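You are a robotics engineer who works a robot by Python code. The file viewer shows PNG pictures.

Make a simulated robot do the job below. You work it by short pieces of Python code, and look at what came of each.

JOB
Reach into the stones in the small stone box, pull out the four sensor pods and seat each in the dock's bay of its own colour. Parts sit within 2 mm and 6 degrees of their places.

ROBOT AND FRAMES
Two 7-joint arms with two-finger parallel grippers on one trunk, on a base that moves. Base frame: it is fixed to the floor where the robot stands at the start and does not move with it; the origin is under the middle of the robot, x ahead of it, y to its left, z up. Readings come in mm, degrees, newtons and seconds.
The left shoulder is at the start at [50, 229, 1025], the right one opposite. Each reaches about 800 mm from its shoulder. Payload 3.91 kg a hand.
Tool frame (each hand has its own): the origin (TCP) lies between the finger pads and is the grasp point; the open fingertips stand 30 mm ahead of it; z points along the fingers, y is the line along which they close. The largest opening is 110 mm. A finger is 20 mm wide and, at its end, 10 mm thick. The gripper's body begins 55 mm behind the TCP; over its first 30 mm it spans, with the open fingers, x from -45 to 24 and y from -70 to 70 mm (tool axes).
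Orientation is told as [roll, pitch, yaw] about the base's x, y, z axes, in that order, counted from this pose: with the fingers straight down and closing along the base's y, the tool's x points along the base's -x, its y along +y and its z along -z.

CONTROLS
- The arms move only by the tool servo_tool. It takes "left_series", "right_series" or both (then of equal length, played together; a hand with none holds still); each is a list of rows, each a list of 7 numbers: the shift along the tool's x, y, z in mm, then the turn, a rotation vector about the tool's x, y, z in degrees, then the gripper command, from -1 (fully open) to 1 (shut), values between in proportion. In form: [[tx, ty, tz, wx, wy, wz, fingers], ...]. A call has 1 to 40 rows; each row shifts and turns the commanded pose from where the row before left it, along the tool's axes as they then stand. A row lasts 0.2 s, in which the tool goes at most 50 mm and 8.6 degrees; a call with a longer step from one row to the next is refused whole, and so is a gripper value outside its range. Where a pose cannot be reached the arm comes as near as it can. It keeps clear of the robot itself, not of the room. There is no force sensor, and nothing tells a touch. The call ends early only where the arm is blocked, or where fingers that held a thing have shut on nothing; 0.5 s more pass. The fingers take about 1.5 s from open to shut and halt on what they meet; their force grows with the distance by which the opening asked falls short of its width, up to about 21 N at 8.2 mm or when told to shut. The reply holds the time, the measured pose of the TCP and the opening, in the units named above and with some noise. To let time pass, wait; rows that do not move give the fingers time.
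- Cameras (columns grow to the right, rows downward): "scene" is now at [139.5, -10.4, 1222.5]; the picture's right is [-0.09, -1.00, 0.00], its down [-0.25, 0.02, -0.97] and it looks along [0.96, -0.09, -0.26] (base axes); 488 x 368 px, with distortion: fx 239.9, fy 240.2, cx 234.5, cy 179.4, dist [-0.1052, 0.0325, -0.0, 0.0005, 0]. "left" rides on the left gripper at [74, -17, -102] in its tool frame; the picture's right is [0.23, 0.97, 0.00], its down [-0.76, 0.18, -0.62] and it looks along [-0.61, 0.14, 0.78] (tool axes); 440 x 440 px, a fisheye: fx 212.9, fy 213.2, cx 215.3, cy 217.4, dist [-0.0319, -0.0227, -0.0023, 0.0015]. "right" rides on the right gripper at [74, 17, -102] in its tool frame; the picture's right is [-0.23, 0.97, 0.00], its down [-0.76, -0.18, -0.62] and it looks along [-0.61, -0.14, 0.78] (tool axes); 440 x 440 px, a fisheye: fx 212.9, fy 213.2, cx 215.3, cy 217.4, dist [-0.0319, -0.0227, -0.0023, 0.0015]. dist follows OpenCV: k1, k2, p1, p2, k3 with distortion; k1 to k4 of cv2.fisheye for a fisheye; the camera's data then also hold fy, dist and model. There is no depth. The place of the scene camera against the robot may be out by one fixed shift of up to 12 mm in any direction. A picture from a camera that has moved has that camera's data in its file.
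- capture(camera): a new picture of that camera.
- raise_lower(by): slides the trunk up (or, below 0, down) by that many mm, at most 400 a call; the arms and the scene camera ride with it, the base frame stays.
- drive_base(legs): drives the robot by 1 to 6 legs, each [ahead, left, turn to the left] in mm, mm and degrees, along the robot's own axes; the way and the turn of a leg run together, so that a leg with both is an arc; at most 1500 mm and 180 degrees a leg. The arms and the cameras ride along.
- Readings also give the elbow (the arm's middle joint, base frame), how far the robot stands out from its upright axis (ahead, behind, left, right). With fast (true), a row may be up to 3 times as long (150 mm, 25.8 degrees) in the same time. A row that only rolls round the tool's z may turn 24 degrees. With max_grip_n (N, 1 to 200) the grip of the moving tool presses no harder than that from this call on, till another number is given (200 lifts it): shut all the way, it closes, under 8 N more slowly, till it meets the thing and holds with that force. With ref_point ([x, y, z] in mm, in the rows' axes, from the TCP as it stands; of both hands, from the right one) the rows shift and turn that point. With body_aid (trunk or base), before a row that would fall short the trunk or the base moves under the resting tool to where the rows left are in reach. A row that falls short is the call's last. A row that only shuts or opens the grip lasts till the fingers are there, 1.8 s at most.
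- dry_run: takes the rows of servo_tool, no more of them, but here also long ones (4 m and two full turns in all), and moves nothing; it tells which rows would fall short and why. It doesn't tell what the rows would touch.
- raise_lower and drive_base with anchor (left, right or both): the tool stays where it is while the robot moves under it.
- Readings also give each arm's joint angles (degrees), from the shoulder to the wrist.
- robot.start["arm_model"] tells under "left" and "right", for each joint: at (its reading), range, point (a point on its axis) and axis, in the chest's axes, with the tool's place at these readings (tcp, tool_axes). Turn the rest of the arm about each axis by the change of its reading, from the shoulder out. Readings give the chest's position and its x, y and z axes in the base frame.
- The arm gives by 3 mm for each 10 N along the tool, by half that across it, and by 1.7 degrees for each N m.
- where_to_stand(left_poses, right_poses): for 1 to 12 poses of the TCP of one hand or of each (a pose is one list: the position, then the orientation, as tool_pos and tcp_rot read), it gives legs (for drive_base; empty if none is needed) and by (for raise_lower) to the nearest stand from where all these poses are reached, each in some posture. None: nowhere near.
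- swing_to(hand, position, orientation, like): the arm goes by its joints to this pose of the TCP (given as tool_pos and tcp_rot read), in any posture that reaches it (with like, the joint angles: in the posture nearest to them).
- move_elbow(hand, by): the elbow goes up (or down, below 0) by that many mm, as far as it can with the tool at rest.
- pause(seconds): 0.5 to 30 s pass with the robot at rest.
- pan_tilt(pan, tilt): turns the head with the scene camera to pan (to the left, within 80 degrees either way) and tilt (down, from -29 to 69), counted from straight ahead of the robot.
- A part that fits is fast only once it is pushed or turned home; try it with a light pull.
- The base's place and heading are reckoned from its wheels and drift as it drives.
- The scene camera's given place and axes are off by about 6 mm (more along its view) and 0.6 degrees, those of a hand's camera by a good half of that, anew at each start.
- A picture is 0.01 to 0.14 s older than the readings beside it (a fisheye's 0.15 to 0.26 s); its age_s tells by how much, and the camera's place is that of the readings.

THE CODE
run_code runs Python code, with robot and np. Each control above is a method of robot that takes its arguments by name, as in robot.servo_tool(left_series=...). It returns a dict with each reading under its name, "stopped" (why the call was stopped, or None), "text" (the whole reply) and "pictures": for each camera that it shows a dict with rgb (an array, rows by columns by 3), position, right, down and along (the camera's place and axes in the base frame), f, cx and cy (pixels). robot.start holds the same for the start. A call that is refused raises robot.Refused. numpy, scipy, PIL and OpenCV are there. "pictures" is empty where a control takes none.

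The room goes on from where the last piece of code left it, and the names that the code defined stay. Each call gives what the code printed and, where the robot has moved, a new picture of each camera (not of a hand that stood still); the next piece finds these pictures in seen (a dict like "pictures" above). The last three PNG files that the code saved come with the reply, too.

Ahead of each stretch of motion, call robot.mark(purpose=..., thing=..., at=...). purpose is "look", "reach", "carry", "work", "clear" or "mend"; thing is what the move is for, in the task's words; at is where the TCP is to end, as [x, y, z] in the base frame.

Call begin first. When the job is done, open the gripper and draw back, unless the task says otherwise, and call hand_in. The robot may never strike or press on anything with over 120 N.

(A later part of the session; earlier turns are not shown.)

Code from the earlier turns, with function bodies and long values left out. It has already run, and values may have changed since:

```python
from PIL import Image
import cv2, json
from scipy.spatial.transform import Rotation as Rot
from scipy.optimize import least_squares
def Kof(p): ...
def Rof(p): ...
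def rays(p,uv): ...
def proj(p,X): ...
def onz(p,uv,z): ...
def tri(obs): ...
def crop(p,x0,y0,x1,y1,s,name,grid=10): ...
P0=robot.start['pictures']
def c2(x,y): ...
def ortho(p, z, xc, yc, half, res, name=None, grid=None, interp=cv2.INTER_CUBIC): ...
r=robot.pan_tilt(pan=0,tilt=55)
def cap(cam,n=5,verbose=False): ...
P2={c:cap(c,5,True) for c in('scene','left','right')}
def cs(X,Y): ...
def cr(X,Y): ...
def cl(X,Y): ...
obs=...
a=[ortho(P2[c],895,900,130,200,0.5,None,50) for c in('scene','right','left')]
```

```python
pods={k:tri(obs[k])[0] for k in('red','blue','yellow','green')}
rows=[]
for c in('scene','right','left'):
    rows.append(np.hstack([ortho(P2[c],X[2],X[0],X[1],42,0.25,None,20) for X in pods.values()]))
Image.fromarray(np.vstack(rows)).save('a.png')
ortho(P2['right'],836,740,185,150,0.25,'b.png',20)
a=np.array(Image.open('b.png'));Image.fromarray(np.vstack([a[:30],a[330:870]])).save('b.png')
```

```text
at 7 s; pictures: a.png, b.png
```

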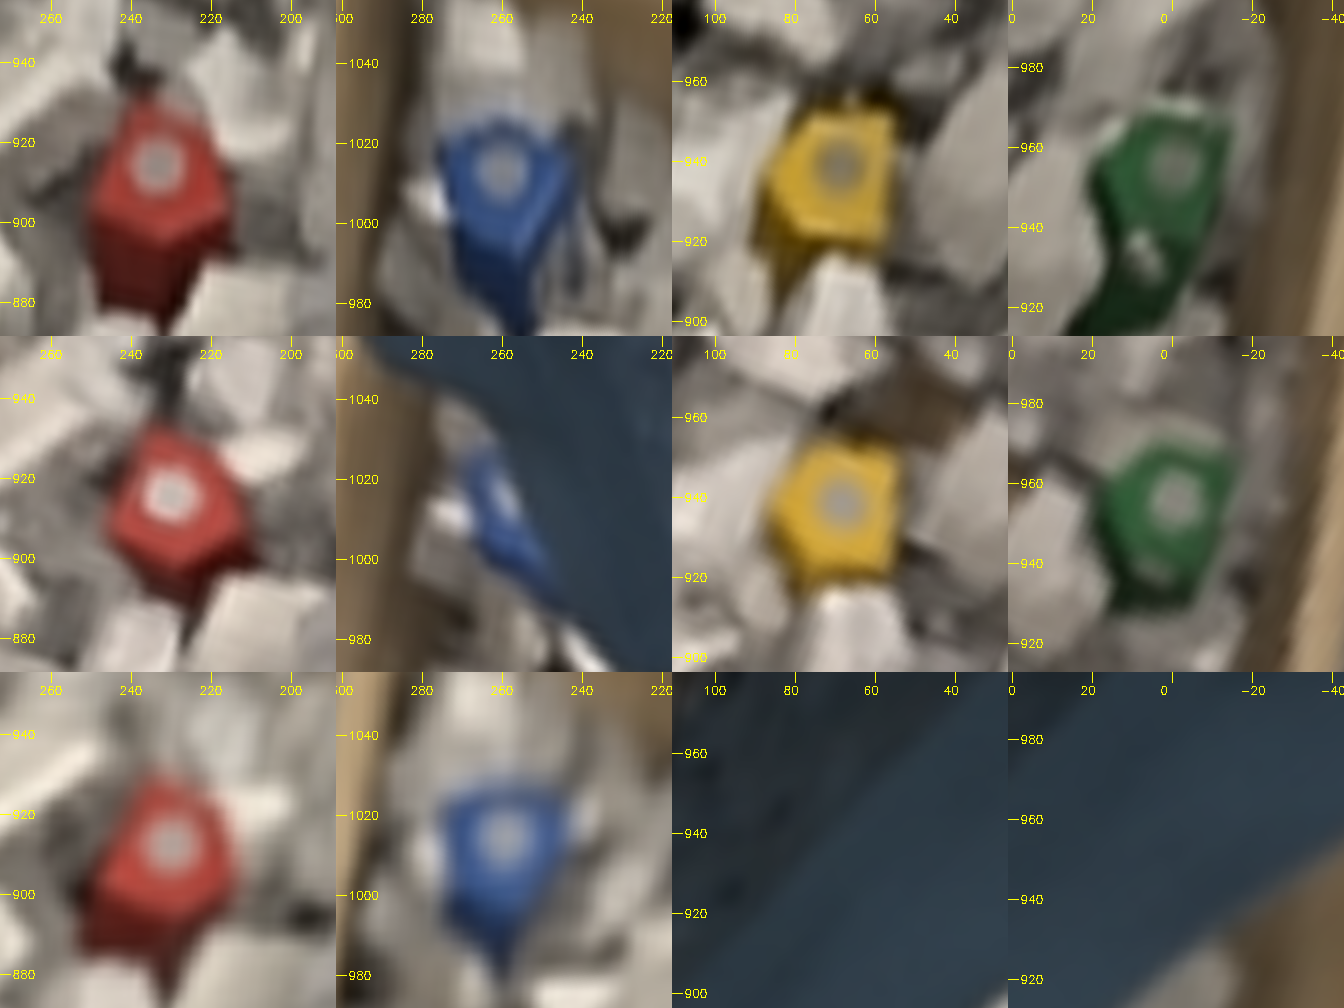

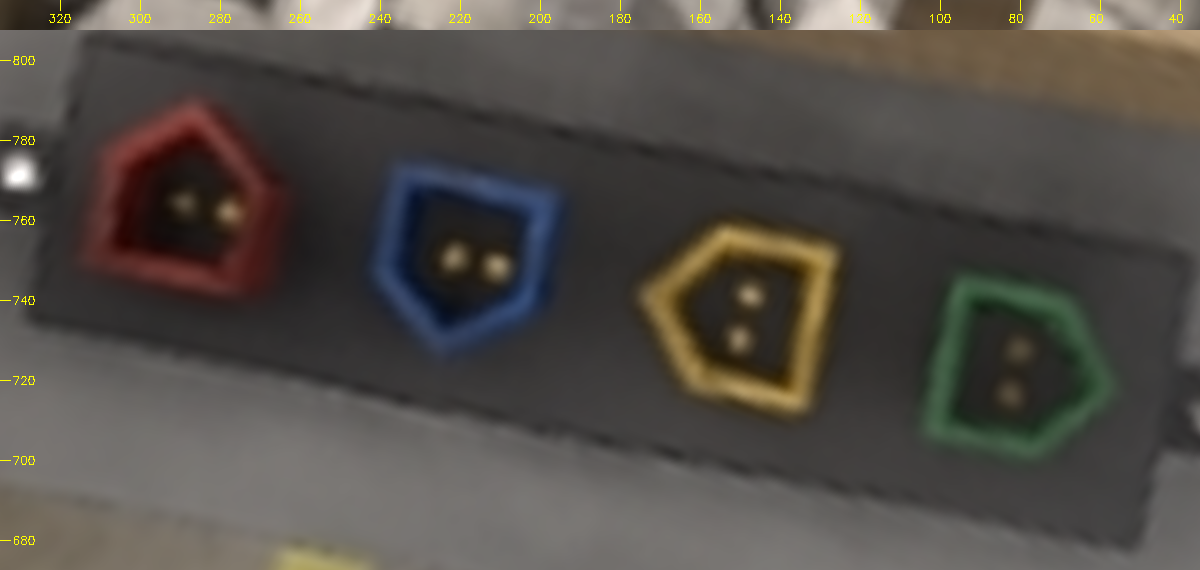

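```python
from scipy.spatial.transform import Slerp
R0=np.diag([-1.,1,-1])
def Rt(rpy): return Rot.from_euler('xyz',rpy,degrees=True).as_matrix()@R0
def rpy_of(R): return Rot.from_matrix(R@R0).as_euler('xyz',degrees=True)
ST={'r':r}
def pose(h): return np.array(ST['r'][h+'_tool_pos'],float),Rt(ST['r'][h+'_tcp_rot'])
def gv(w): return float(np.clip(1-2*w/110,-1,1))
GR={'left':-1.,'right':-1.}
def rows_from(poses,gs):
    out=[]
    for (p0,Ra),(p1,Rb),g in zip(poses[:-1],poses[1:],gs):
        out.append([*map(float,Ra.T@(p1-p0)),*map(float,Rot.from_matrix(Ra.T@Rb).as_rotvec(degrees=True)),float(g)])
    return out
def plan(h,wps,g=None,v=36,w=7.5,start=None,smooth=0.0,gspan=(0,0.7),nmin=2):
    # wps: [x,y,z,roll,pitch,yaw], yaw unwrapped relative to YAW[h]
    p,R=start if start is not None else pose(h)
    e=rpy_of(R); e[2]+=360*round((YAW[h]-e[2])/360)
    W=np.array([[*p,*e]]+[list(x) for x in wps],float)
    d=np.diff(W,axis=0); c=np.maximum(np.linalg.norm(d[:,:3],axis=1)/v,np.linalg.norm(d[:,3:],axis=1)/w)+1e-6
    s=np.r_[0,np.cumsum(c)]; ss=np.linspace(0,s[-1],801)
    D=np.stack([np.interp(ss,s,W[:,i]) for i in range(6)],1)
    if smooth>0:
        k=max(1,min(390,int(smooth/s[-1]*800))); ker=np.ones(2*k+1)/(2*k+1)
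        E=np.vstack([2*D[0]-D[k:0:-1],D,2*D[-1]-D[-2:-k-2:-1]])
        D=np.stack([np.convolve(E[:,i],ker,'valid') for i in range(6)],1)
    n=max(nmin,int(np.ceil(s[-1]+1.0)))
    vel=np.ones(n); 
    if n>2: vel[0]=vel[-1]=.5
    t=np.r_[0,np.cumsum(vel)]/vel.sum()*s[-1]
    Q=np.stack([np.interp(t,ss,D[:,i]) for i in range(6)],1)
    poses=[(q[:3],Rt(q[3:])) for q in Q]
    g1=GR[h] if g is None else g
    f=np.clip((np.arange(1,n+1)/n-gspan[0])/(gspan[1]-gspan[0]),0,1)
    return rows_from(poses,GR[h]+(g1-GR[h])*f)
YAW={'left':-10.6,'right':-10.7}
LOG=[]
def show(r,hs=('left','right')):
    print('t',r['time_s'],'stopped',r['stopped'],'chest',r['chest position'])
    for h in hs: print(h,r[h+'_tool_pos'],r[h+'_tcp_rot'],'w',r[h+'_gripper_width'],'q',r[h+'_joint angles'],'elbow',r[h+'_elbow'])
def run(series,**kw):
    r=robot.servo_tool(**{h+'_series':x for h,x in series.items()},**kw)
    ST['r']=r; LOG.append((series,{k:v for k,v in r.items() if k!='pictures'}))
    for h,x in series.items():
        GR[h]=x[-1][6]; YAW[h]-=sum(a[5] for a in x)
    show(r,series.keys()); return r
rw=plan('right',[[938,69,1000,0,0,-88]],g=gv(46))
print(len(rw)); print(robot.dry_run(right_series=rw)['text'])
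rw2=plan('right',[[938,69,1000,0,0,-88],[938,69,885,0,0,-88],[938,69,1000,0,0,-88],[734,148,1000,0,0,-101],[734,148,880,0,0,-101]],v=45,w=8.4)
print(len(rw2)); print(robot.dry_run(right_series=rw2)['text'])
```

```text
12
every row is in reach
23
every row is in reach
at 7 s; pictures: scene
```

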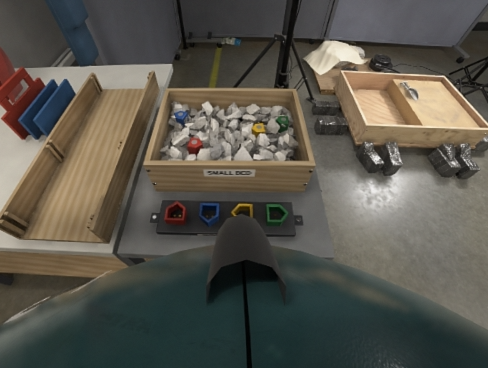

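```python
V=[]  # all hand views: dict(hand,pic,tcp,R,w,tag)
def view(h,tag,n=4):
    p=cap(h,n); t,R=pose(h); p.update(hand=h,tcp=t,R=R,w=ST['r'][h+'_gripper_width'],tag=tag,chest=np.array(ST['r']['chest position']),q=ST['r'][h+'_joint angles']); V.append(p); return p
for h in('left','right'):
    t,R=pose(h); P2[h].update(hand=h,tcp=t,R=R,w=110,tag='far'); V.append(P2[h])
    print(h,R.T@(P2[h]['position']-t),(R.T@Rof(P2[h])).round(4).tolist())
robot.mark(purpose="reach",thing="yellow sensor pod",at=[938,69,888])
run({'right':rw})
p=view('right','y1'); print(p['R'].T@(p['position']-p['tcp']))
crop(p,20,0,420,300,3,'a.png',20);
```

```text
left [  71.91  -18.17 -103.53] [[0.2273, -0.762, -0.6063], [0.9738, 0.178, 0.1413], [0.0003, -0.6226, 0.7826]]
right [  72.88   16.76 -100.8 ] [[-0.2256, -0.7615, -0.6076], [0.9742, -0.1759, -0.1412], [0.0007, -0.6238, 0.7816]]
t 10.2 stopped None chest [394.0, 231.8, 1165.1]
right [938.1, 71.1, 998.8] [0.1, -0.1, -88.1] w 45.9 q [101.0, 11.2, -105.4, 62.6, -74.4, 83.5, -53.5] elbow [690.3, -98.5, 1219.7]
[  74.14   15.95 -100.9 ]
at 10 s; pictures: scene, right, a.png
```

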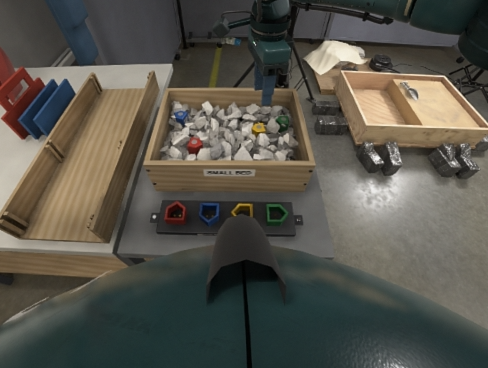

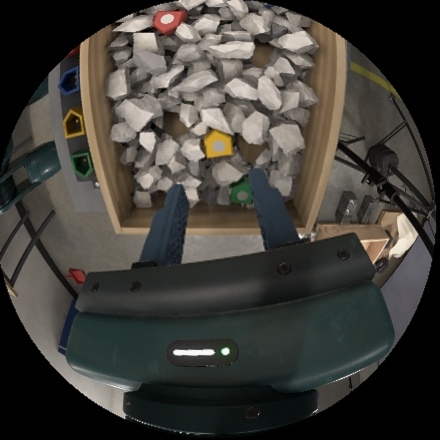

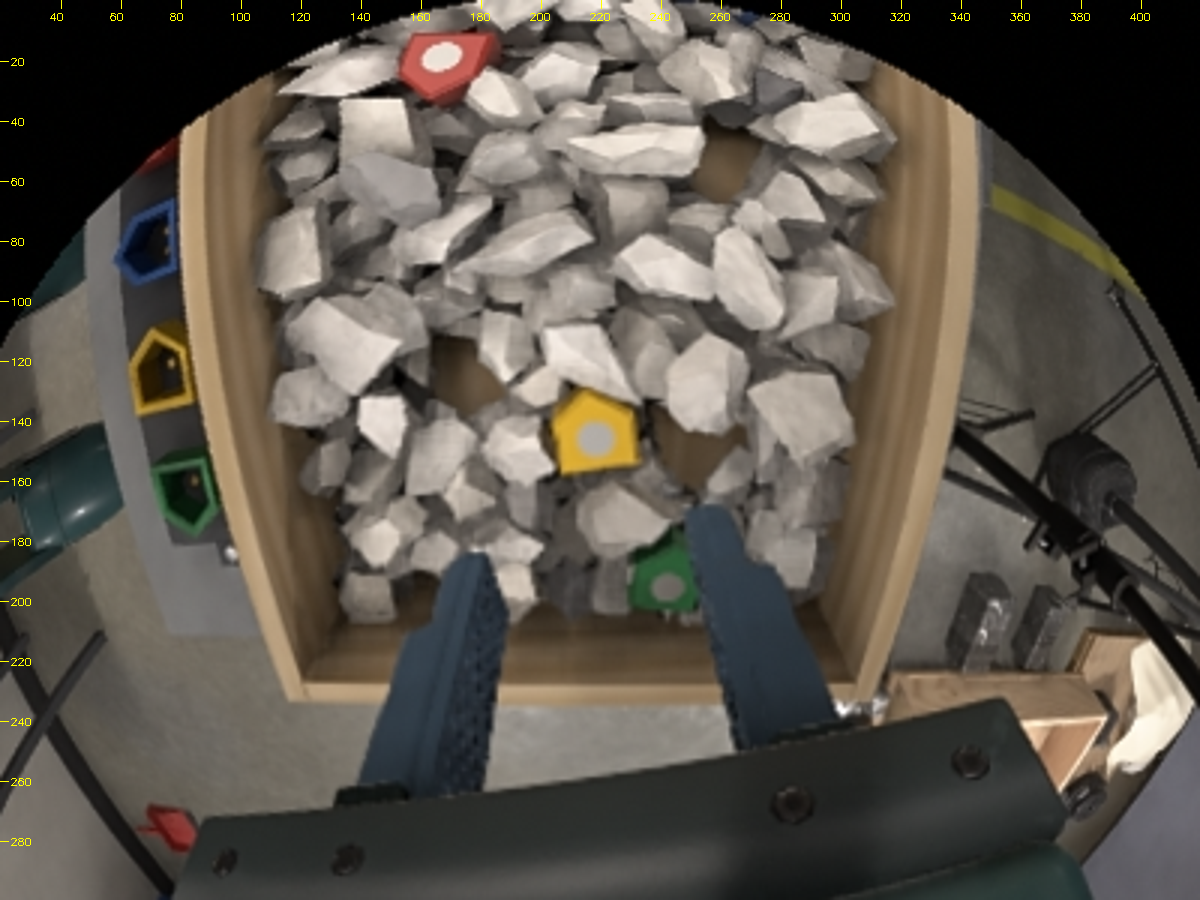

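```python
p=V[-1]
crop(p,170,100,290,220,9,'a.png',10)
print(tri([(p,(218.3,145.8)),cr(426,717)]),tri([(p,(218.3,145.8)),cr(426,717),cs(744,283)]))
print(tri([(p,(242,195)),cr(285,810)]),tri([(p,(242,195)),cr(285,810),cs(892,236)]))
print(tri([(p,(166.8,18.7)),cr(783,541)]))
Image.fromarray(np.hstack([ortho(p,X[2],X[0],X[1],50,0.22,None,20) for k,X in pods.items() if k!='blue'])).save('b.png')
```

```text
(array([939.69,  68.12, 875.04]), [[-0.1, -0.1], [-0.0, 0.1]]) (array([939.59,  68.55, 876.45]), [[-0.2, -0.1], [0.1, 0.2], [0.1, 0.1]])
(array([957.01,  -2.16, 874.39]), [[0.1, 0.1], [0.0, -0.1]]) (array([956.74,  -1.51, 876.47]), [[0.0, 0.6], [0.2, 0.2], [-0.1, 0.3]])
(array([918.46, 231.72, 873.29]), [[0.0, 0.1], [0.0, 0.0]])
at 10 s; pictures: a.png, b.png
```

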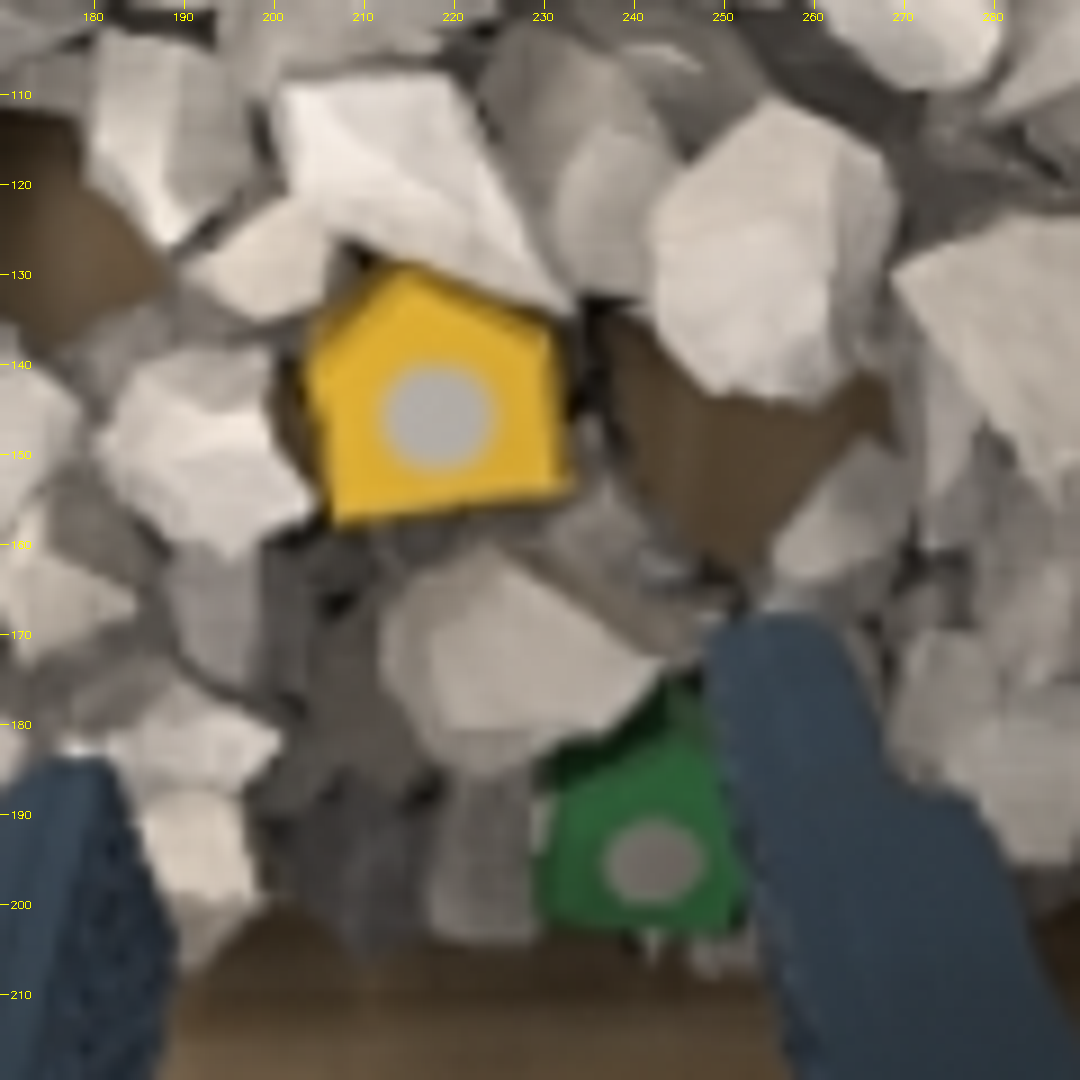

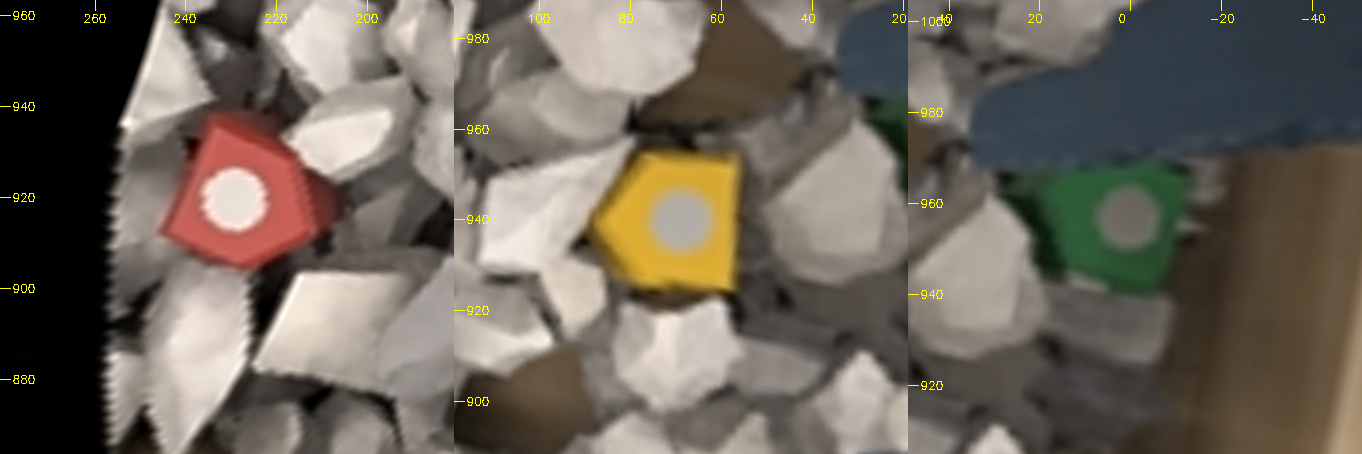

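```python
def zoomat(p,X,half,s,grid=10):
    u,v=proj(p,X)[0]; x0=int(round(u))-half; y0=int(round(v))-half
    M=np.array([[1/s,0,x0-.5+.5/s],[0,1/s,y0-.5+.5/s]])
    a=cv2.warpAffine(p['rgb'],M,(2*half*s,2*half*s),flags=cv2.INTER_CUBIC|cv2.WARP_INVERSE_MAP)
    if grid:
        for x in range((x0//grid+1)*grid,x0+2*half,grid):
            X_=int((x-x0+.5)*s); cv2.line(a,(X_,0),(X_,8),(0,255,255),1); cv2.putText(a,str(x),(X_-12,20),0,0.35,(0,255,255),1)
        for y in range((y0//grid+1)*grid,y0+2*half,grid):
            Y=int((y-y0+.5)*s); cv2.line(a,(0,Y),(8,Y),(0,255,255),1); cv2.putText(a,str(y),(10,Y+4),0,0.35,(0,255,255),1)
    return a,(x0,y0,s)
def gam(a,g=0.7): return (255*(a/255.)**g).astype(np.uint8)
Sc=cap('scene',10)
rows=[]
for k in('yellow','green','red'):
    X=pods[k]-[0,0,12]
    rows.append(np.hstack([gam(zoomat(Sc,X,16,12)[0]),gam(zoomat(P2['right'],X,16,12)[0]),gam(zoomat(V[-1],X,32,6)[0])]))
Image.fromarray(np.vstack(rows)).save('a.png')
def sweep(ps,xc,yc,half,res=1.0,zs=np.arange(812,900,2.),win=7):
    n=int(2*half/res); C=[]
    for z in zs:
        ims=[]
        for p in ps:
            g=ortho(p,z,xc,yc,half,res).astype(np.float32)
            mmpp=np.linalg.norm(p['position']-[xc,yc,z])/p['f']; mx=max(np.linalg.norm(q['position']-[xc,yc,z])/q['f'] for q in ps)
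            sg=0.7*np.sqrt(max(mx**2-mmpp**2,0.01))/res
            ims.append(cv2.GaussianBlur(g,(0,0),sg).mean(2))
        def B(x): return cv2.GaussianBlur(x,(0,0),win/2/res)
        c=0
        for i in range(len(ims)):
            for j in range(i):
                a,b=ims[i],ims[j]; ma,mb=B(a),B(b)
                c=c+(B(a*b)-ma*mb)/np.sqrt((B(a*a)-ma*ma+8)*(B(b*b)-mb*mb+8))
        C.append(c/(len(ims)*(len(ims)-1)/2))
    C=np.array(C); return zs[C.argmax(0)],C.max(0)
def showsweep(ps,xc,yc,half,name,zref=865,**kw):
    Z,Q=sweep(ps,xc,yc,half,**kw); s=int(1000/(2*half))
    a=ortho(ps[0],zref,xc,yc,half,1/s,None,20)
    for i in range(4,Z.shape[0],6):
        for j in range(4,Z.shape[1],6):
            if Q[i,j]>0.72:
                X=np.array([xc+half-i-.5,yc+half-j-.5,Z[i,j]]); Y=onz(ps[0],proj(ps[0],X),zref)[0]
                I=int((xc+half-Y[0])*s);J=int((yc+half-Y[1])*s)
                cv2.putText(a,str(int(Z[i,j]-800)),(J-8,I+4),0,0.42,(255,0,0) if Z[i,j]>=860 else (0,0,255),1)
    Image.fromarray(a).save(name)
showsweep([V[-1],P2['right'],Sc],940,45,70,'b.png')
```

```text
at 10 s; pictures: a.png, b.png
```

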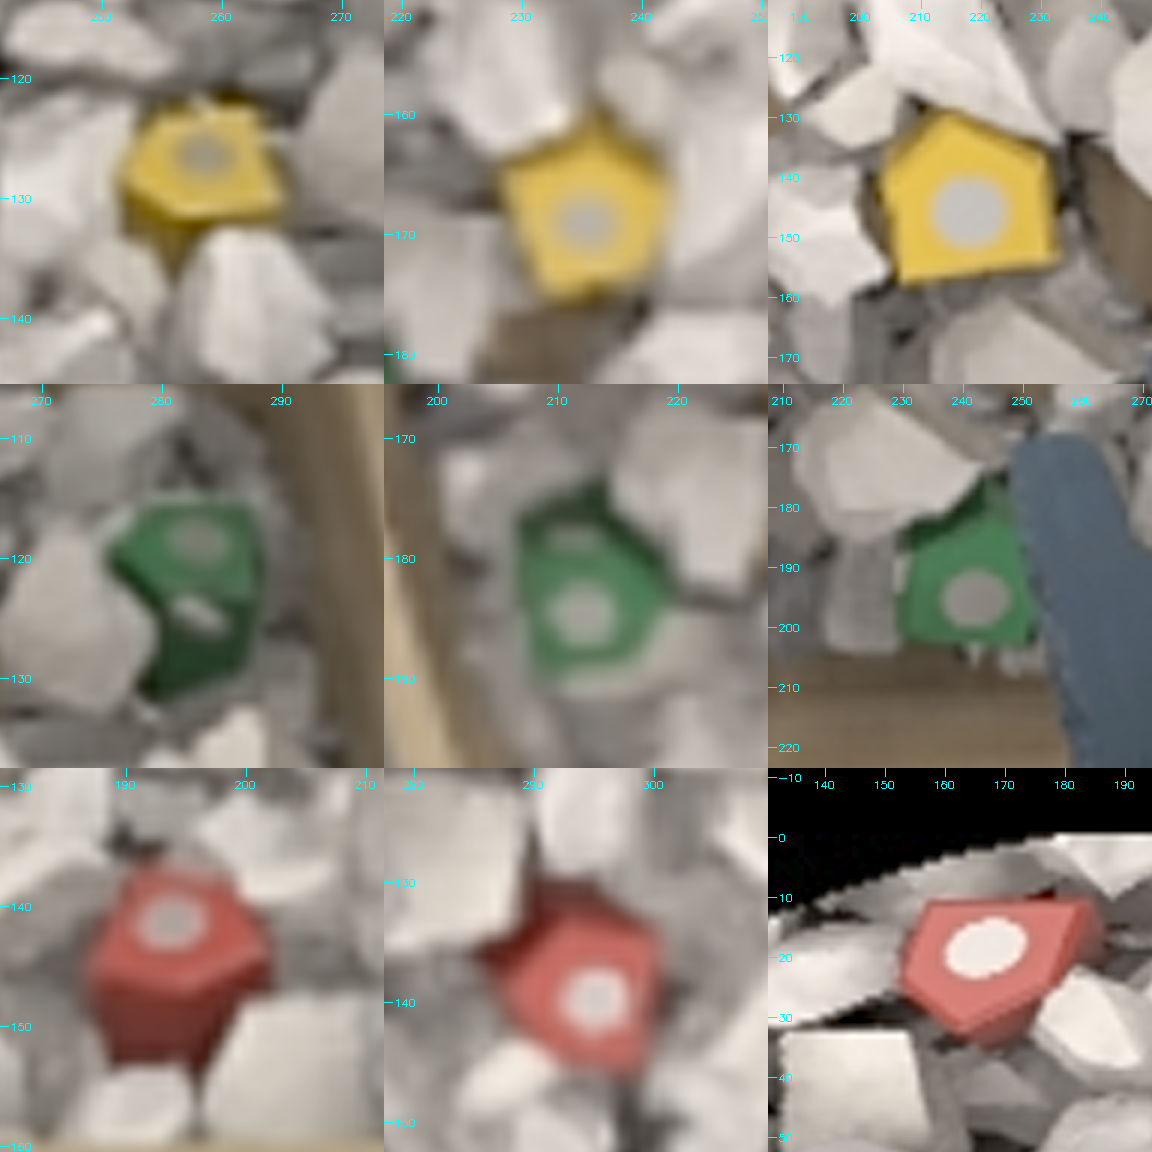

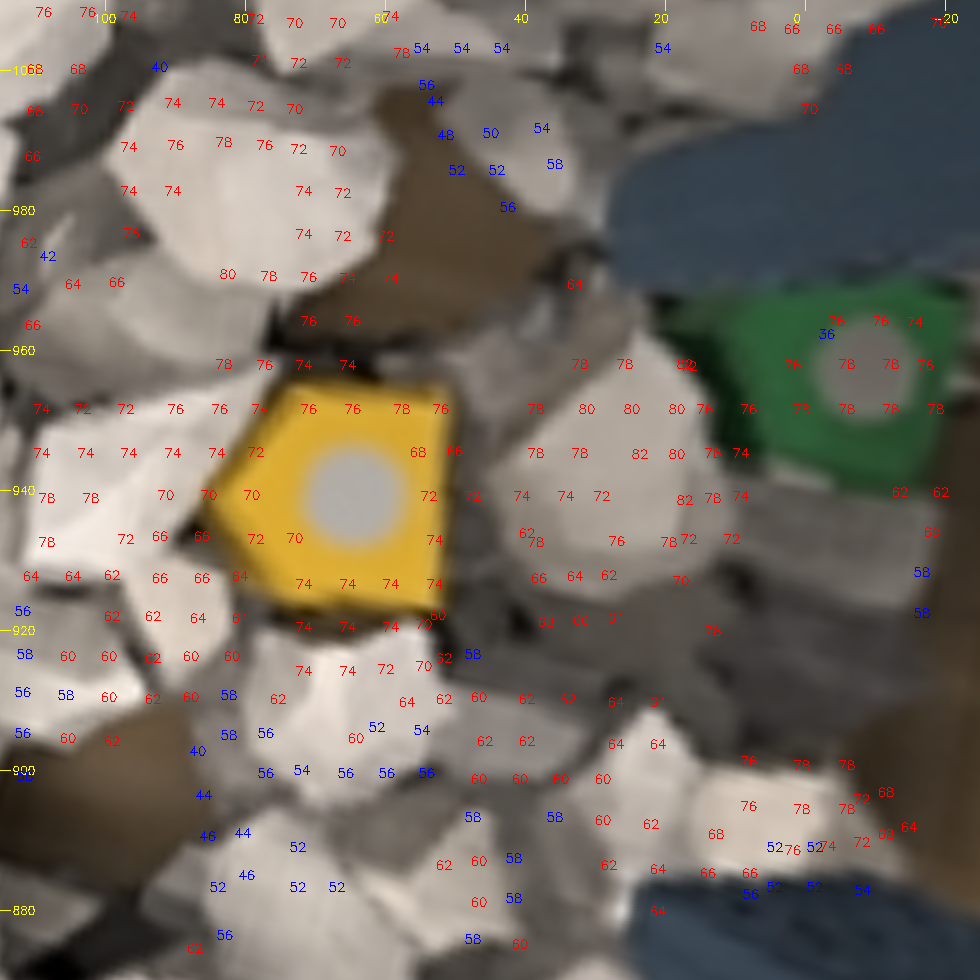

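```python
import time
CAL={'left':np.zeros(6),'right':np.zeros(6),'scene':np.zeros(6)}  # shift (cam axes, mm), rotvec (cam axes, deg)
def campose(p,cal=None):
    c=CAL[p.get('hand','scene')] if cal is None else cal
    R=Rof(p); return p['position']+R@c[:3], R@Rot.from_rotvec(c[3:],degrees=True).as_matrix()
def C(p,cal=None):
    o,R=campose(p,cal); q=dict(p); q.update(position=o,right=R[:,0],down=R[:,1],along=R[:,2]); return q
class ROI:
    def __init__(s,p,x0,y0,x1,y1,ss=3,sig=0.65):
        H,W=p['rgb'].shape[:2]; x0=max(0,int(x0));y0=max(0,int(y0));x1=min(W,int(x1));y1=min(H,int(y1))
        s.p=p;s.box=(x0,y0,x1,y1);s.ss=ss;s.sig=sig
        s.img=p['rgb'][y0:y1,x0:x1].astype(np.float32)
        v,u=np.mgrid[0:(y1-y0)*ss,0:(x1-x0)*ss]; uv=np.c_[x0-.5+(u.ravel()+.5)/ss,y0-.5+(v.ravel()+.5)/ss]
        s.d=(rays(p,uv)@Rof(p)).astype(np.float32); s.shape=u.shape; s.k=p['f']*ss
        s.mask=np.ones(s.img.shape[:2],bool); s.mask[[0,-1]]=False; s.mask[:,[0,-1]]=False
    def cov(s,P):
        n=np.cross(P,np.roll(P,-1,0)); n/=np.linalg.norm(n,axis=1)[:,None]+1e-12
        if (n@P.mean(0)).sum()<0: n=-n
        return np.clip(s.d@(n.T*s.k).astype(np.float32)+.5,0,1).prod(1)
    def down(s,m):
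        a=cv2.GaussianBlur(m.reshape(s.shape),(0,0),s.sig*s.ss); o=s.ss//2
        return a[o::s.ss,o::s.ss]
    def render(s,faces,cal=None):
        o,R=campose(s.p,cal); rem=np.ones(len(s.d),np.float32); out={}; cc={}
        for lab,P,nrm,clip in faces[::-1]:
            if nrm@(o-P[0])<=0: continue
            c=s.cov((P-o)@R)
            if clip is not None:
                if id(clip) not in cc: cc[id(clip)]=s.cov((clip-o)@R)
                c=c*cc[id(clip)]
            c=np.minimum(c,rem); rem=rem-c; out[lab]=out.get(lab,0)+c
        return {k:s.down(v) for k,v in out.items()}
def house(a,b,s,t): return np.array([[-b,-a],[s,-a],[t,0],[s,a],[-b,a]],float)
def offs(P,d):
    e=np.roll(P,-1,0)-P; n=np.c_[e[:,1],-e[:,0]]; n/=np.linalg.norm(n,axis=1)[:,None]; m=np.roll(n,1,0)
    return P+d*(n+m)/(1+(n*m).sum(1))[:,None]
def Z3(P,z): return np.c_[P,np.full(len(P),z)]
def nrm(P):
    n=np.cross(P,np.roll(P,-1,0)).sum(0); return n/np.linalg.norm(n)
def ring(A,B,lab,clip=None):  # A upper, B lower ; outward normals for ccw
    return [(f'{lab}{i}',np.array([A[i],B[i],B[(i+1)%5],A[(i+1)%5]]),clip) for i in range(5)]
def circ(r,n=14,c=(0,0)):
    t=np.arange(n)*2*np.pi/n; r=r/np.sqrt(n/2/np.pi*np.sin(2*np.pi/n)); return np.c_[c[0]+r*np.cos(t),c[1]+r*np.sin(t)]
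def place(F,t,R):
    memo={}
    def T(P):
        if P is None: return None
        if id(P) not in memo: memo[id(P)]=P@R.T+t
        return memo[id(P)]
    return [(l,T(P),R@nrm(P),T(c)) for l,P,c in F]
POD=dict(a=15.2,b=12.4,s=10,t=20,c=1.5,r=7,H=60)
def pod_faces(D,zs=None):
    P=house(D['a'],D['b'],D['s'],D['t']); F=[]
    zs=[D['c']]+list(zs if zs is not None else (8,16,26,40))
    for k in range(len(zs)-1): F+=ring(Z3(P,-zs[k]),Z3(P,-zs[k+1]),f's{k}_')
    T=Z3(offs(P,-D['c']),0)
    F+=ring(T,Z3(P,-D['c']),'c'); F.append(('top',T,None)); F.append(('disk',Z3(circ(D['r']),0.2),None))
    return F
def podR(x): # x: tilt about base x, tilt about base y, heading
    return Rot.from_rotvec([x[0],x[1],0],degrees=True).as_matrix()@Rot.from_euler('z',x[2],degrees=True).as_matrix()
from scipy.optimize import nnls
def chroma(roi,col):
    I=roi.img; g=roi.p.setdefault('grey',greyof(roi.p)); I=I/g
    r,gg,b=I[...,0],I[...,1],I[...,2]
    return {'yellow':(r+gg)/2-b,'red':r-(gg+b)/2,'green':gg-(r*.7+b*.3),'blue':b-(r+gg)/2}[col]
def greyof(p):
    I=p['rgb'].reshape(-1,3).astype(float); m=(I.min(1)>110)&((I.max(1)-I.min(1))<0.14*I.max(1))&(I.max(1)<240)
    return np.median(I[m]/I[m].mean(1)[:,None],0)
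def pod_res(roi,col,F,cal=None,ret=False):
    M=roi.render(F,cal); M.pop('disk',None)
    if not hasattr(roi,'ch'): roi.ch=chroma(roi,col); roi.sc=np.percentile(roi.ch[roi.mask],98)
    A=np.stack([m[roi.mask] for m in M.values()],1).astype(float); y=roi.ch[roi.mask]
    G=A.T@A+1e-2*np.eye(A.shape[1]); L=np.linalg.cholesky(G); w,_=nnls(L.T,np.linalg.solve(L,A.T@y+1e-2*roi.sc*.5))
    if ret: return sum(wi*m for wi,m in zip(w,M.values())),dict(zip(M,w.round()))
    return (A@w-y)/roi.sc*20
def roi_for(p,F,pad=4,**k):
    uv=proj(C(p),np.vstack([f[1] for f in F])); a=uv.min(0)-pad; b=uv.max(0)+pad+1
    k.setdefault('sig',{'left':0.9,'right':0.65,'scene':0.55}[p.get('hand','scene')])
    return ROI(p,a[0],a[1],b[0],b[1],**k)
def overlay(p,F,size=400,half=None,g=0.75,col=(255,0,255),X=None):
    q=C(p); Pall=np.vstack([f[1] for f in F]); uv=proj(q,Pall)
    if half is None: half=int(np.ptp(uv,axis=0).max()/2+7)
    s=max(1,size//(2*half)); a,(x0,y0,s)=zoomat(q,(Pall.min(0)+Pall.max(0))/2 if X is None else X,half,s); a=gam(a,g)
    for l,P,n,c in F:
        if n@(q['position']-P[0])<=0: continue
        Q=np.vstack([np.linspace(P[i],P[(i+1)%len(P)],4,endpoint=False) for i in range(len(P))])
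        w=((proj(q,Q)-[x0,y0]+.5)*s-.5)*16; cv2.polylines(a,[w.round().astype(np.int32)],True,col,1,cv2.LINE_AA,4)
    o=np.zeros((size,size,3),np.uint8); o[:a.shape[0],:a.shape[1]]=a[:size,:size]; return o
def lsq(f,x0,step,it=25,fs=2.0):
    x0=np.array(x0,float); step=np.array(step,float)*np.ones(len(x0))
    def g(u): return f(x0+u*step)
    def J(u):
        return np.stack([(g(u+e)-g(u-e)) for e in np.eye(len(u))*.5],1)
    r=least_squares(g,np.zeros(len(x0)),J,loss='soft_l1',f_scale=fs,max_nfev=it,x_scale=10.,ftol=1e-4)
    try: sd=np.sqrt(np.diag(np.linalg.inv(r.jac.T@r.jac))*2*r.cost/len(r.fun))*step
    except Exception: sd=None
    return x0+r.x*step,sd,r.cost
def fit_pod(col,x0,views,free_shift=True,D=None,masks=None):
    D=D or POD; F0=pod_faces(D); x0=np.array(x0,float)
    rois=[roi_for(p,place(F0,x0[:3],podR(x0[3:]))) for p in views]
    if masks:
        for r_ in rois: masks(r_)
    def f(x):
        out=[]
        for i,r_ in enumerate(rois):
            sh=np.zeros(3)
            if i>0 and free_shift: e=x[4+2*i:6+2*i]; sh=Rof(r_.p)[:,:2]@e; out.append(e*(2 if r_.p.get('hand')!=views[0].get('hand') else 8))
            out.append(pod_res(r_,col,place(F0,x[:3]+sh,podR(x[3:6]))))
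        return np.concatenate(out)
    n=2*(len(views)-1) if free_shift else 0
    x,sd,c=lsq(f,np.r_[x0,np.zeros(n)],[.2,.2,.3,1,1,1]+[.2]*n)
    print(col,x,'sd',sd[:6],'cost',round(c),'axis',podR(x[3:6])[:,2].round(3).tolist())
    ims=[overlay(p,place(F0,x[:3]+(Rof(p)[:,:2]@x[4+2*i:6+2*i] if i and free_shift else 0),podR(x[3:6]))) for i,p in enumerate(views)]
    return x[:6],np.hstack(ims)
t0=time.time()
PX={}
PX['yellow'],a=fit_pod('yellow',[939.6,68.2,875,-5,0,88],[V[-1],P2['right'],Sc])
PX['red'],b=fit_pod('red',[918.4,231.7,873.5,0,0,-115],[V[-1],P2['right'],Sc])
print(time.time()-t0)
Image.fromarray(np.vstack([a,b])).save('a.png')
```

```text
yellow [939.63  68.43 877.02  -8.1    3.87  87.17  -0.57   0.17   0.5   -0.93] sd [0.03 0.12 0.34 0.32 0.36 0.16] cost 1772 axis [0.067, 0.141, 0.988]
red [ 919.06  231.08  876.65    1.48    1.14 -113.89    0.2    -1.08   -2.75    0.49] sd [0.07 0.16 0.41 0.33 0.2  0.21] cost 2542 axis [0.02, -0.026, 0.999]
6.458111047744751
at 10 s; pictures: a.png
```

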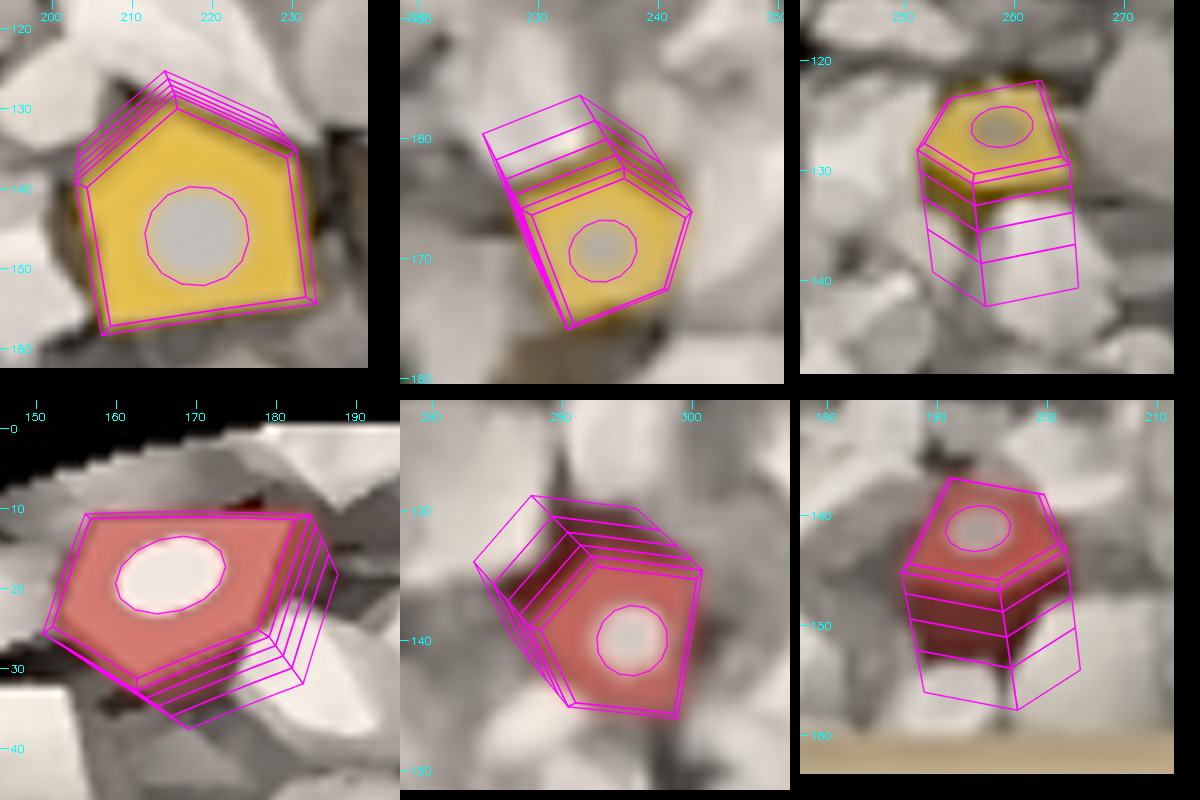

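```python
def grasp_pose(x,up,side=1,dx=-1.2,dy=0):
    Rp=podR(x[3:6]); R=Rp@np.diag([side,-side,-1.]); return x[:3]+Rp@np.array([dx,dy,up]),R
def wp(t,R,yawref):
    e=rpy_of(R); e[2]+=360*round((yawref-e[2])/360); return [*t,*e]
x=PX['yellow'].copy(); x[2]=876; x[4]=3
t,R=grasp_pose(x,56); print(wp(t,R,-90))
run({'right':plan('right',[wp(t,R,-90)],g=gv(38),v=25)})
p=view('right','y2'); print(p['R'].T@(p['position']-p['tcp']))
crop(p,150,110,290,260,7,'a.png',10);
```

```text
[np.float64(942.499219725124), np.float64(75.12809924477557), np.float64(931.5372043298014), np.float64(-2.614576584345799), np.float64(-8.231307713088883), np.float64(-92.64229415938568)]
t 11.5 stopped None chest [394.0, 231.6, 1165.1]
right [942.5, 73.1, 930.7] [-2.6, -8.2, -92.5] w 37.6 q [94.7, 3.1, -110.6, 53.0, -78.4, 84.0, -50.2] elbow [706.1, -56.4, 1182.6]
[  75.35   18.16 -103.32]
at 11 s; pictures: scene, right, a.png
```

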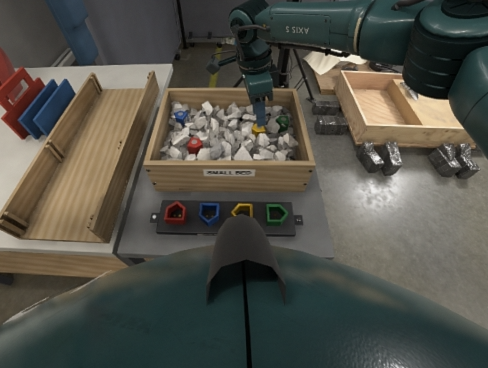

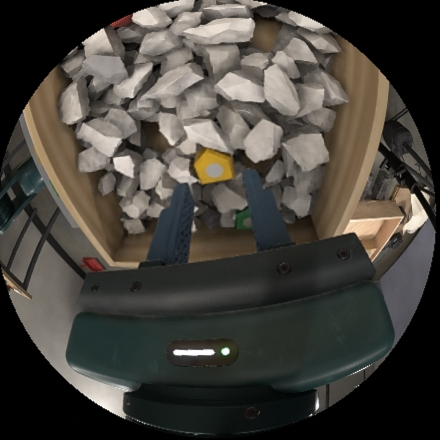

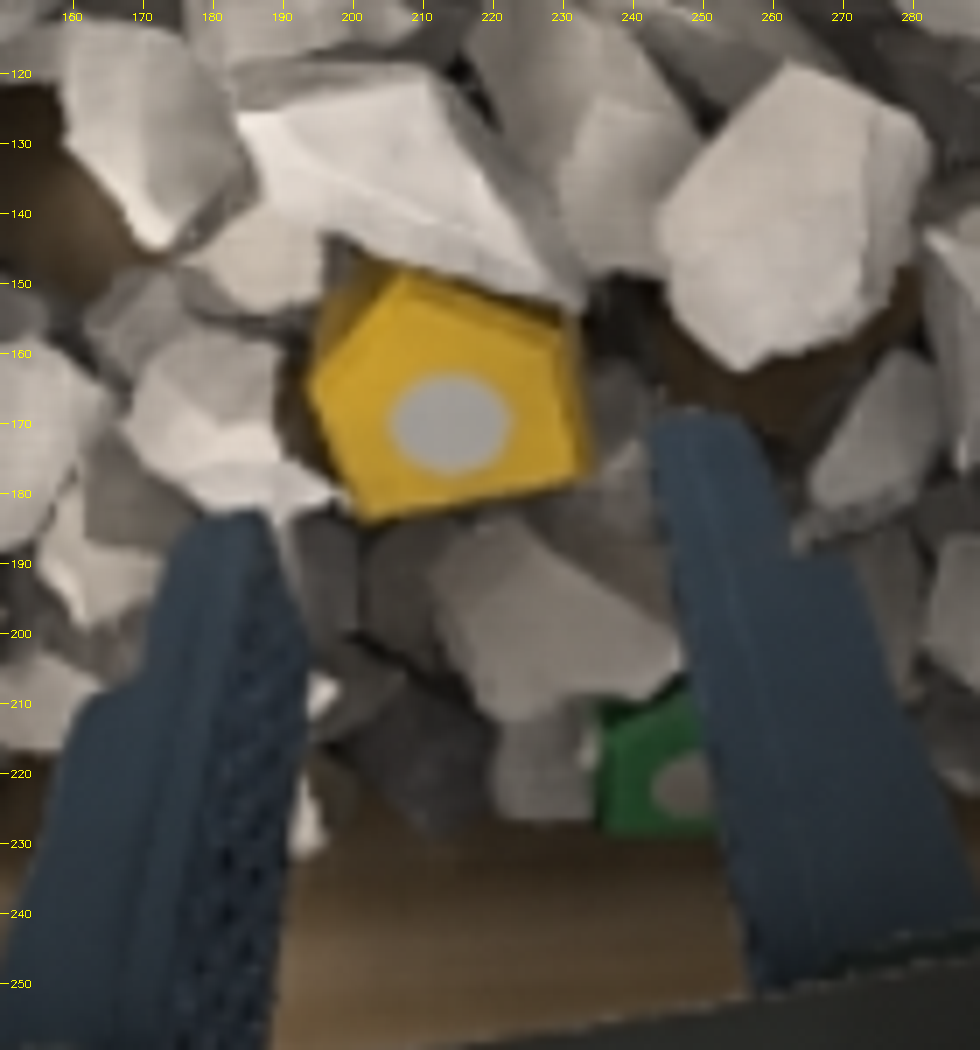

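```python
NOM={'right':np.array([74,17,-102.]),'left':np.array([74,-17,-102.])}
RC={}
for h in NOM:
    M=np.mean([v['R'].T@Rof(v) for v in V if v['hand']==h]+[Rt(robot.start[h+'_tcp_rot']).T@Rof(P0[h])],0); u,_,vt=np.linalg.svd(M); RC[h]=u@vt
def toolview(p):
    h=p['hand']; q=dict(p); q.update(position=NOM[h],right=RC[h][:,0],down=RC[h][:,1],along=RC[h][:,2]); return q
q=toolview(V[-1])
a=gam(crop(q,140,150,300,270,7,None,10))
for sg in(1,-1):
    for P in ([[10,sg*18.8,-40],[10,sg*18.8,30],[-10,sg*18.8,30],[-10,sg*18.8,-40]],[[10,sg*18.8,30],[10,sg*28.8,30],[10,sg*28.8,0],[10,sg*18.8,0]]):
        P=np.array(P,float);Q=np.vstack([np.linspace(P[i],P[i+1],10) for i in range(3)])
        cv2.polylines(a,[((proj(q,Q)-[140,150]+.5)*7).round().astype(np.int32)],False,(255,0,255),1,cv2.LINE_AA)
Image.fromarray(a).save('b.png')
PX['yellow'],a=fit_pod('yellow',PX['yellow'],[V[-1],V[-2],P2['right'],Sc])
Image.fromarray(a).save('a.png')
p=V[-1]; Rc=Rof(p)@RC['right'].T; tc=p['position']-Rc@NOM['right']
print('tcp from cam',tc,'pod in tool',Rc.T@(PX['yellow'][:3]-tc),Rot.from_matrix(Rc.T@podR(PX['yellow'][3:])@np.diag([1,-1,-1])).as_rotvec(degrees=True))
```

```text
yellow [939.81  67.84 878.18  -2.38   0.95  88.39  -0.31  -0.88  -0.63  -0.49   0.27   0.2 ] sd [0.04 0.12 0.19 0.23 0.18 0.11] cost 3856 axis [0.017, 0.042, 0.999]
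tcp from cam [943.84  74.58 931.73] pod in tool [ 0.79 -1.33 54.1 ] [-1.74  5.76 -1.1 ]
at 11 s; pictures: b.png, a.png
```

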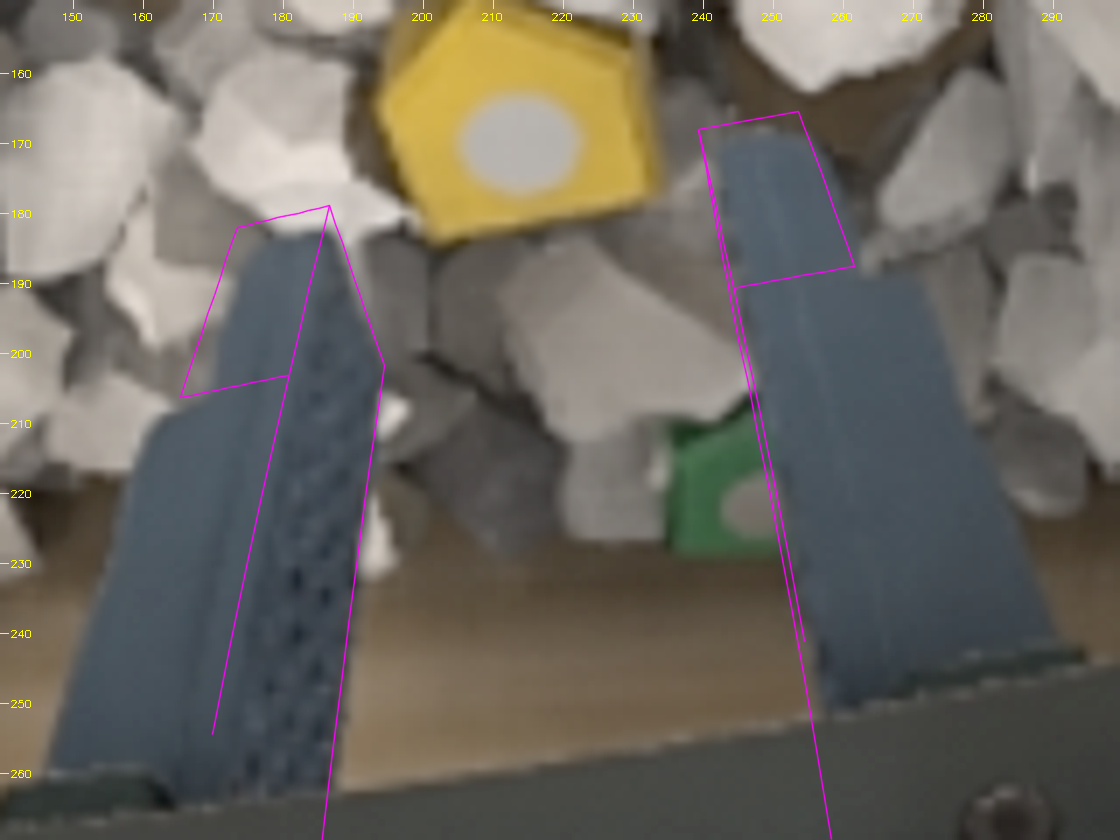

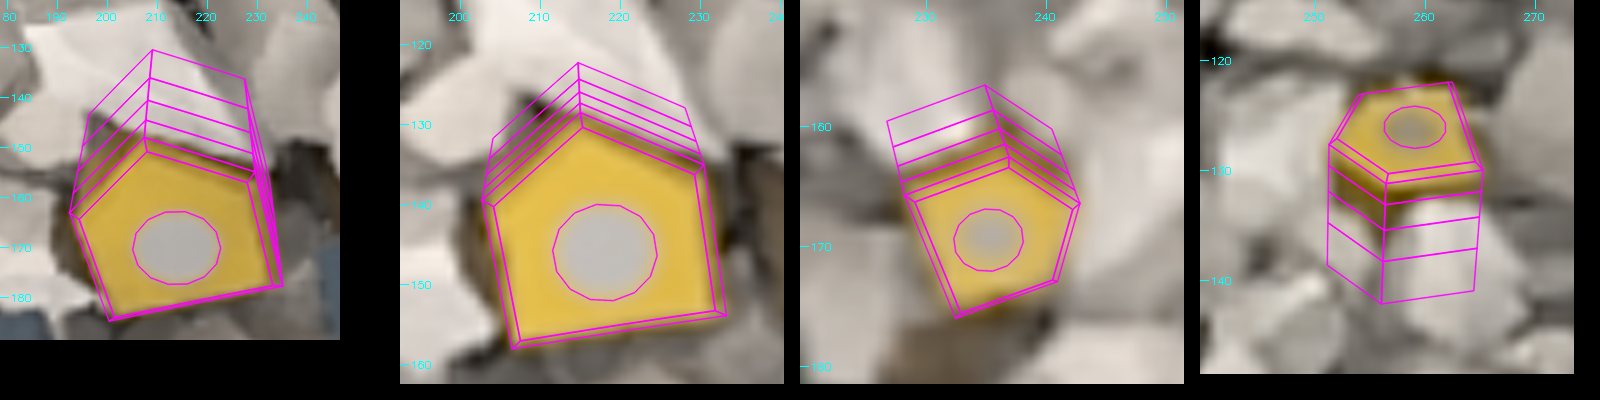

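```python
DK=['a','b','s','t','c','r']
def fit_multi(items,D0,prior=None,it=30):
    # items: list of (col,x0,views)
    F0=pod_faces(D0); R_=[[roi_for(p,place(F0,np.array(x[:3]),podR(x[3:6]))) for p in vs] for c,x,vs in items]
    x0=[D0[k] for k in DK]; st=[.15]*len(DK); idx=[]
    for c,x,vs in items:
        idx.append(len(x0)); n=2*(len(vs)-1); x0+=list(x[:6])+[0]*n; st+=[.2,.2,.3,1,1,1]+[.2]*n
    cache={}
    def f(X):
        D=dict(D0,**dict(zip(DK,X))); F=pod_faces(D); out=[]
        for j,((c,_,vs),i0,rois) in enumerate(zip(items,idx,R_)):
            x=X[i0:]
            for i,r_ in enumerate(rois):
                sh=np.zeros(3)
                if i>0: e=x[4+2*i:6+2*i]; sh=Rof(r_.p)[:,:2]@e; out.append(e*(2 if r_.p.get('hand')!=vs[0].get('hand') else 8))
                key=(j,i,X[:len(DK)].tobytes(),x[:6].tobytes(),sh.tobytes())
                if key not in cache: cache[key]=pod_res(r_,c,place(F,x[:3]+sh,podR(x[3:6])))
                out.append(cache[key])
        if prior: out.append(prior(D))
        return np.concatenate(out)
    X,sd,c=lsq(f,x0,st,it)
    D=dict(D0,**dict(zip(DK,map(float,X)))); print({k:round(v,2) for k,v in D.items()},sd[:len(DK)],round(c)); res=[];ims=[]
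    for (col,_,vs),i0 in zip(items,idx):
        x=X[i0:i0+4+2*len(vs)]; print(col,x,'sd',sd[i0:i0+6]); res.append(x[:6])
        ims+=[overlay(p,place(pod_faces(D),x[:3]+(Rof(p)[:,:2]@x[4+2*i:6+2*i] if i else 0),podR(x[3:6]))) for i,p in enumerate(vs)]
    while len(ims)%4: ims.append(ims[0]*0)
    return D,res,np.vstack([np.hstack(ims[i:i+4]) for i in range(0,len(ims),4)])
t0=time.time()
D,res,a=fit_multi([('yellow',PX['yellow'],[V[-1],V[-2],P2['right'],Sc]),('red',PX['red'],[V[-2],P2['right'],Sc,P2['left']])],POD)
Image.fromarray(a).save('a.png'); print(time.time()-t0)
```

```text
{'a': 16.06, 'b': 13.71, 's': 8.28, 't': 20.17, 'c': 2.43, 'r': 7.01, 'H': 60} [0.04 0.06 0.06 0.06 0.03 0.02] 5881
yellow [939.57  66.96 876.79  -0.67   1.75  88.25  -0.22  -1.47   0.42  -0.11  -0.64  -0.91] sd [0.05 0.15 0.23 0.23 0.17 0.1 ]
red [ 919.02  230.91  876.82   -0.09    1.47 -113.24    0.13   -1.07   -2.52    0.46   -2.36   -3.17] sd [0.06 0.15 0.4  0.29 0.2  0.17]
27.07259249687195
at 11 s; pictures: a.png
```

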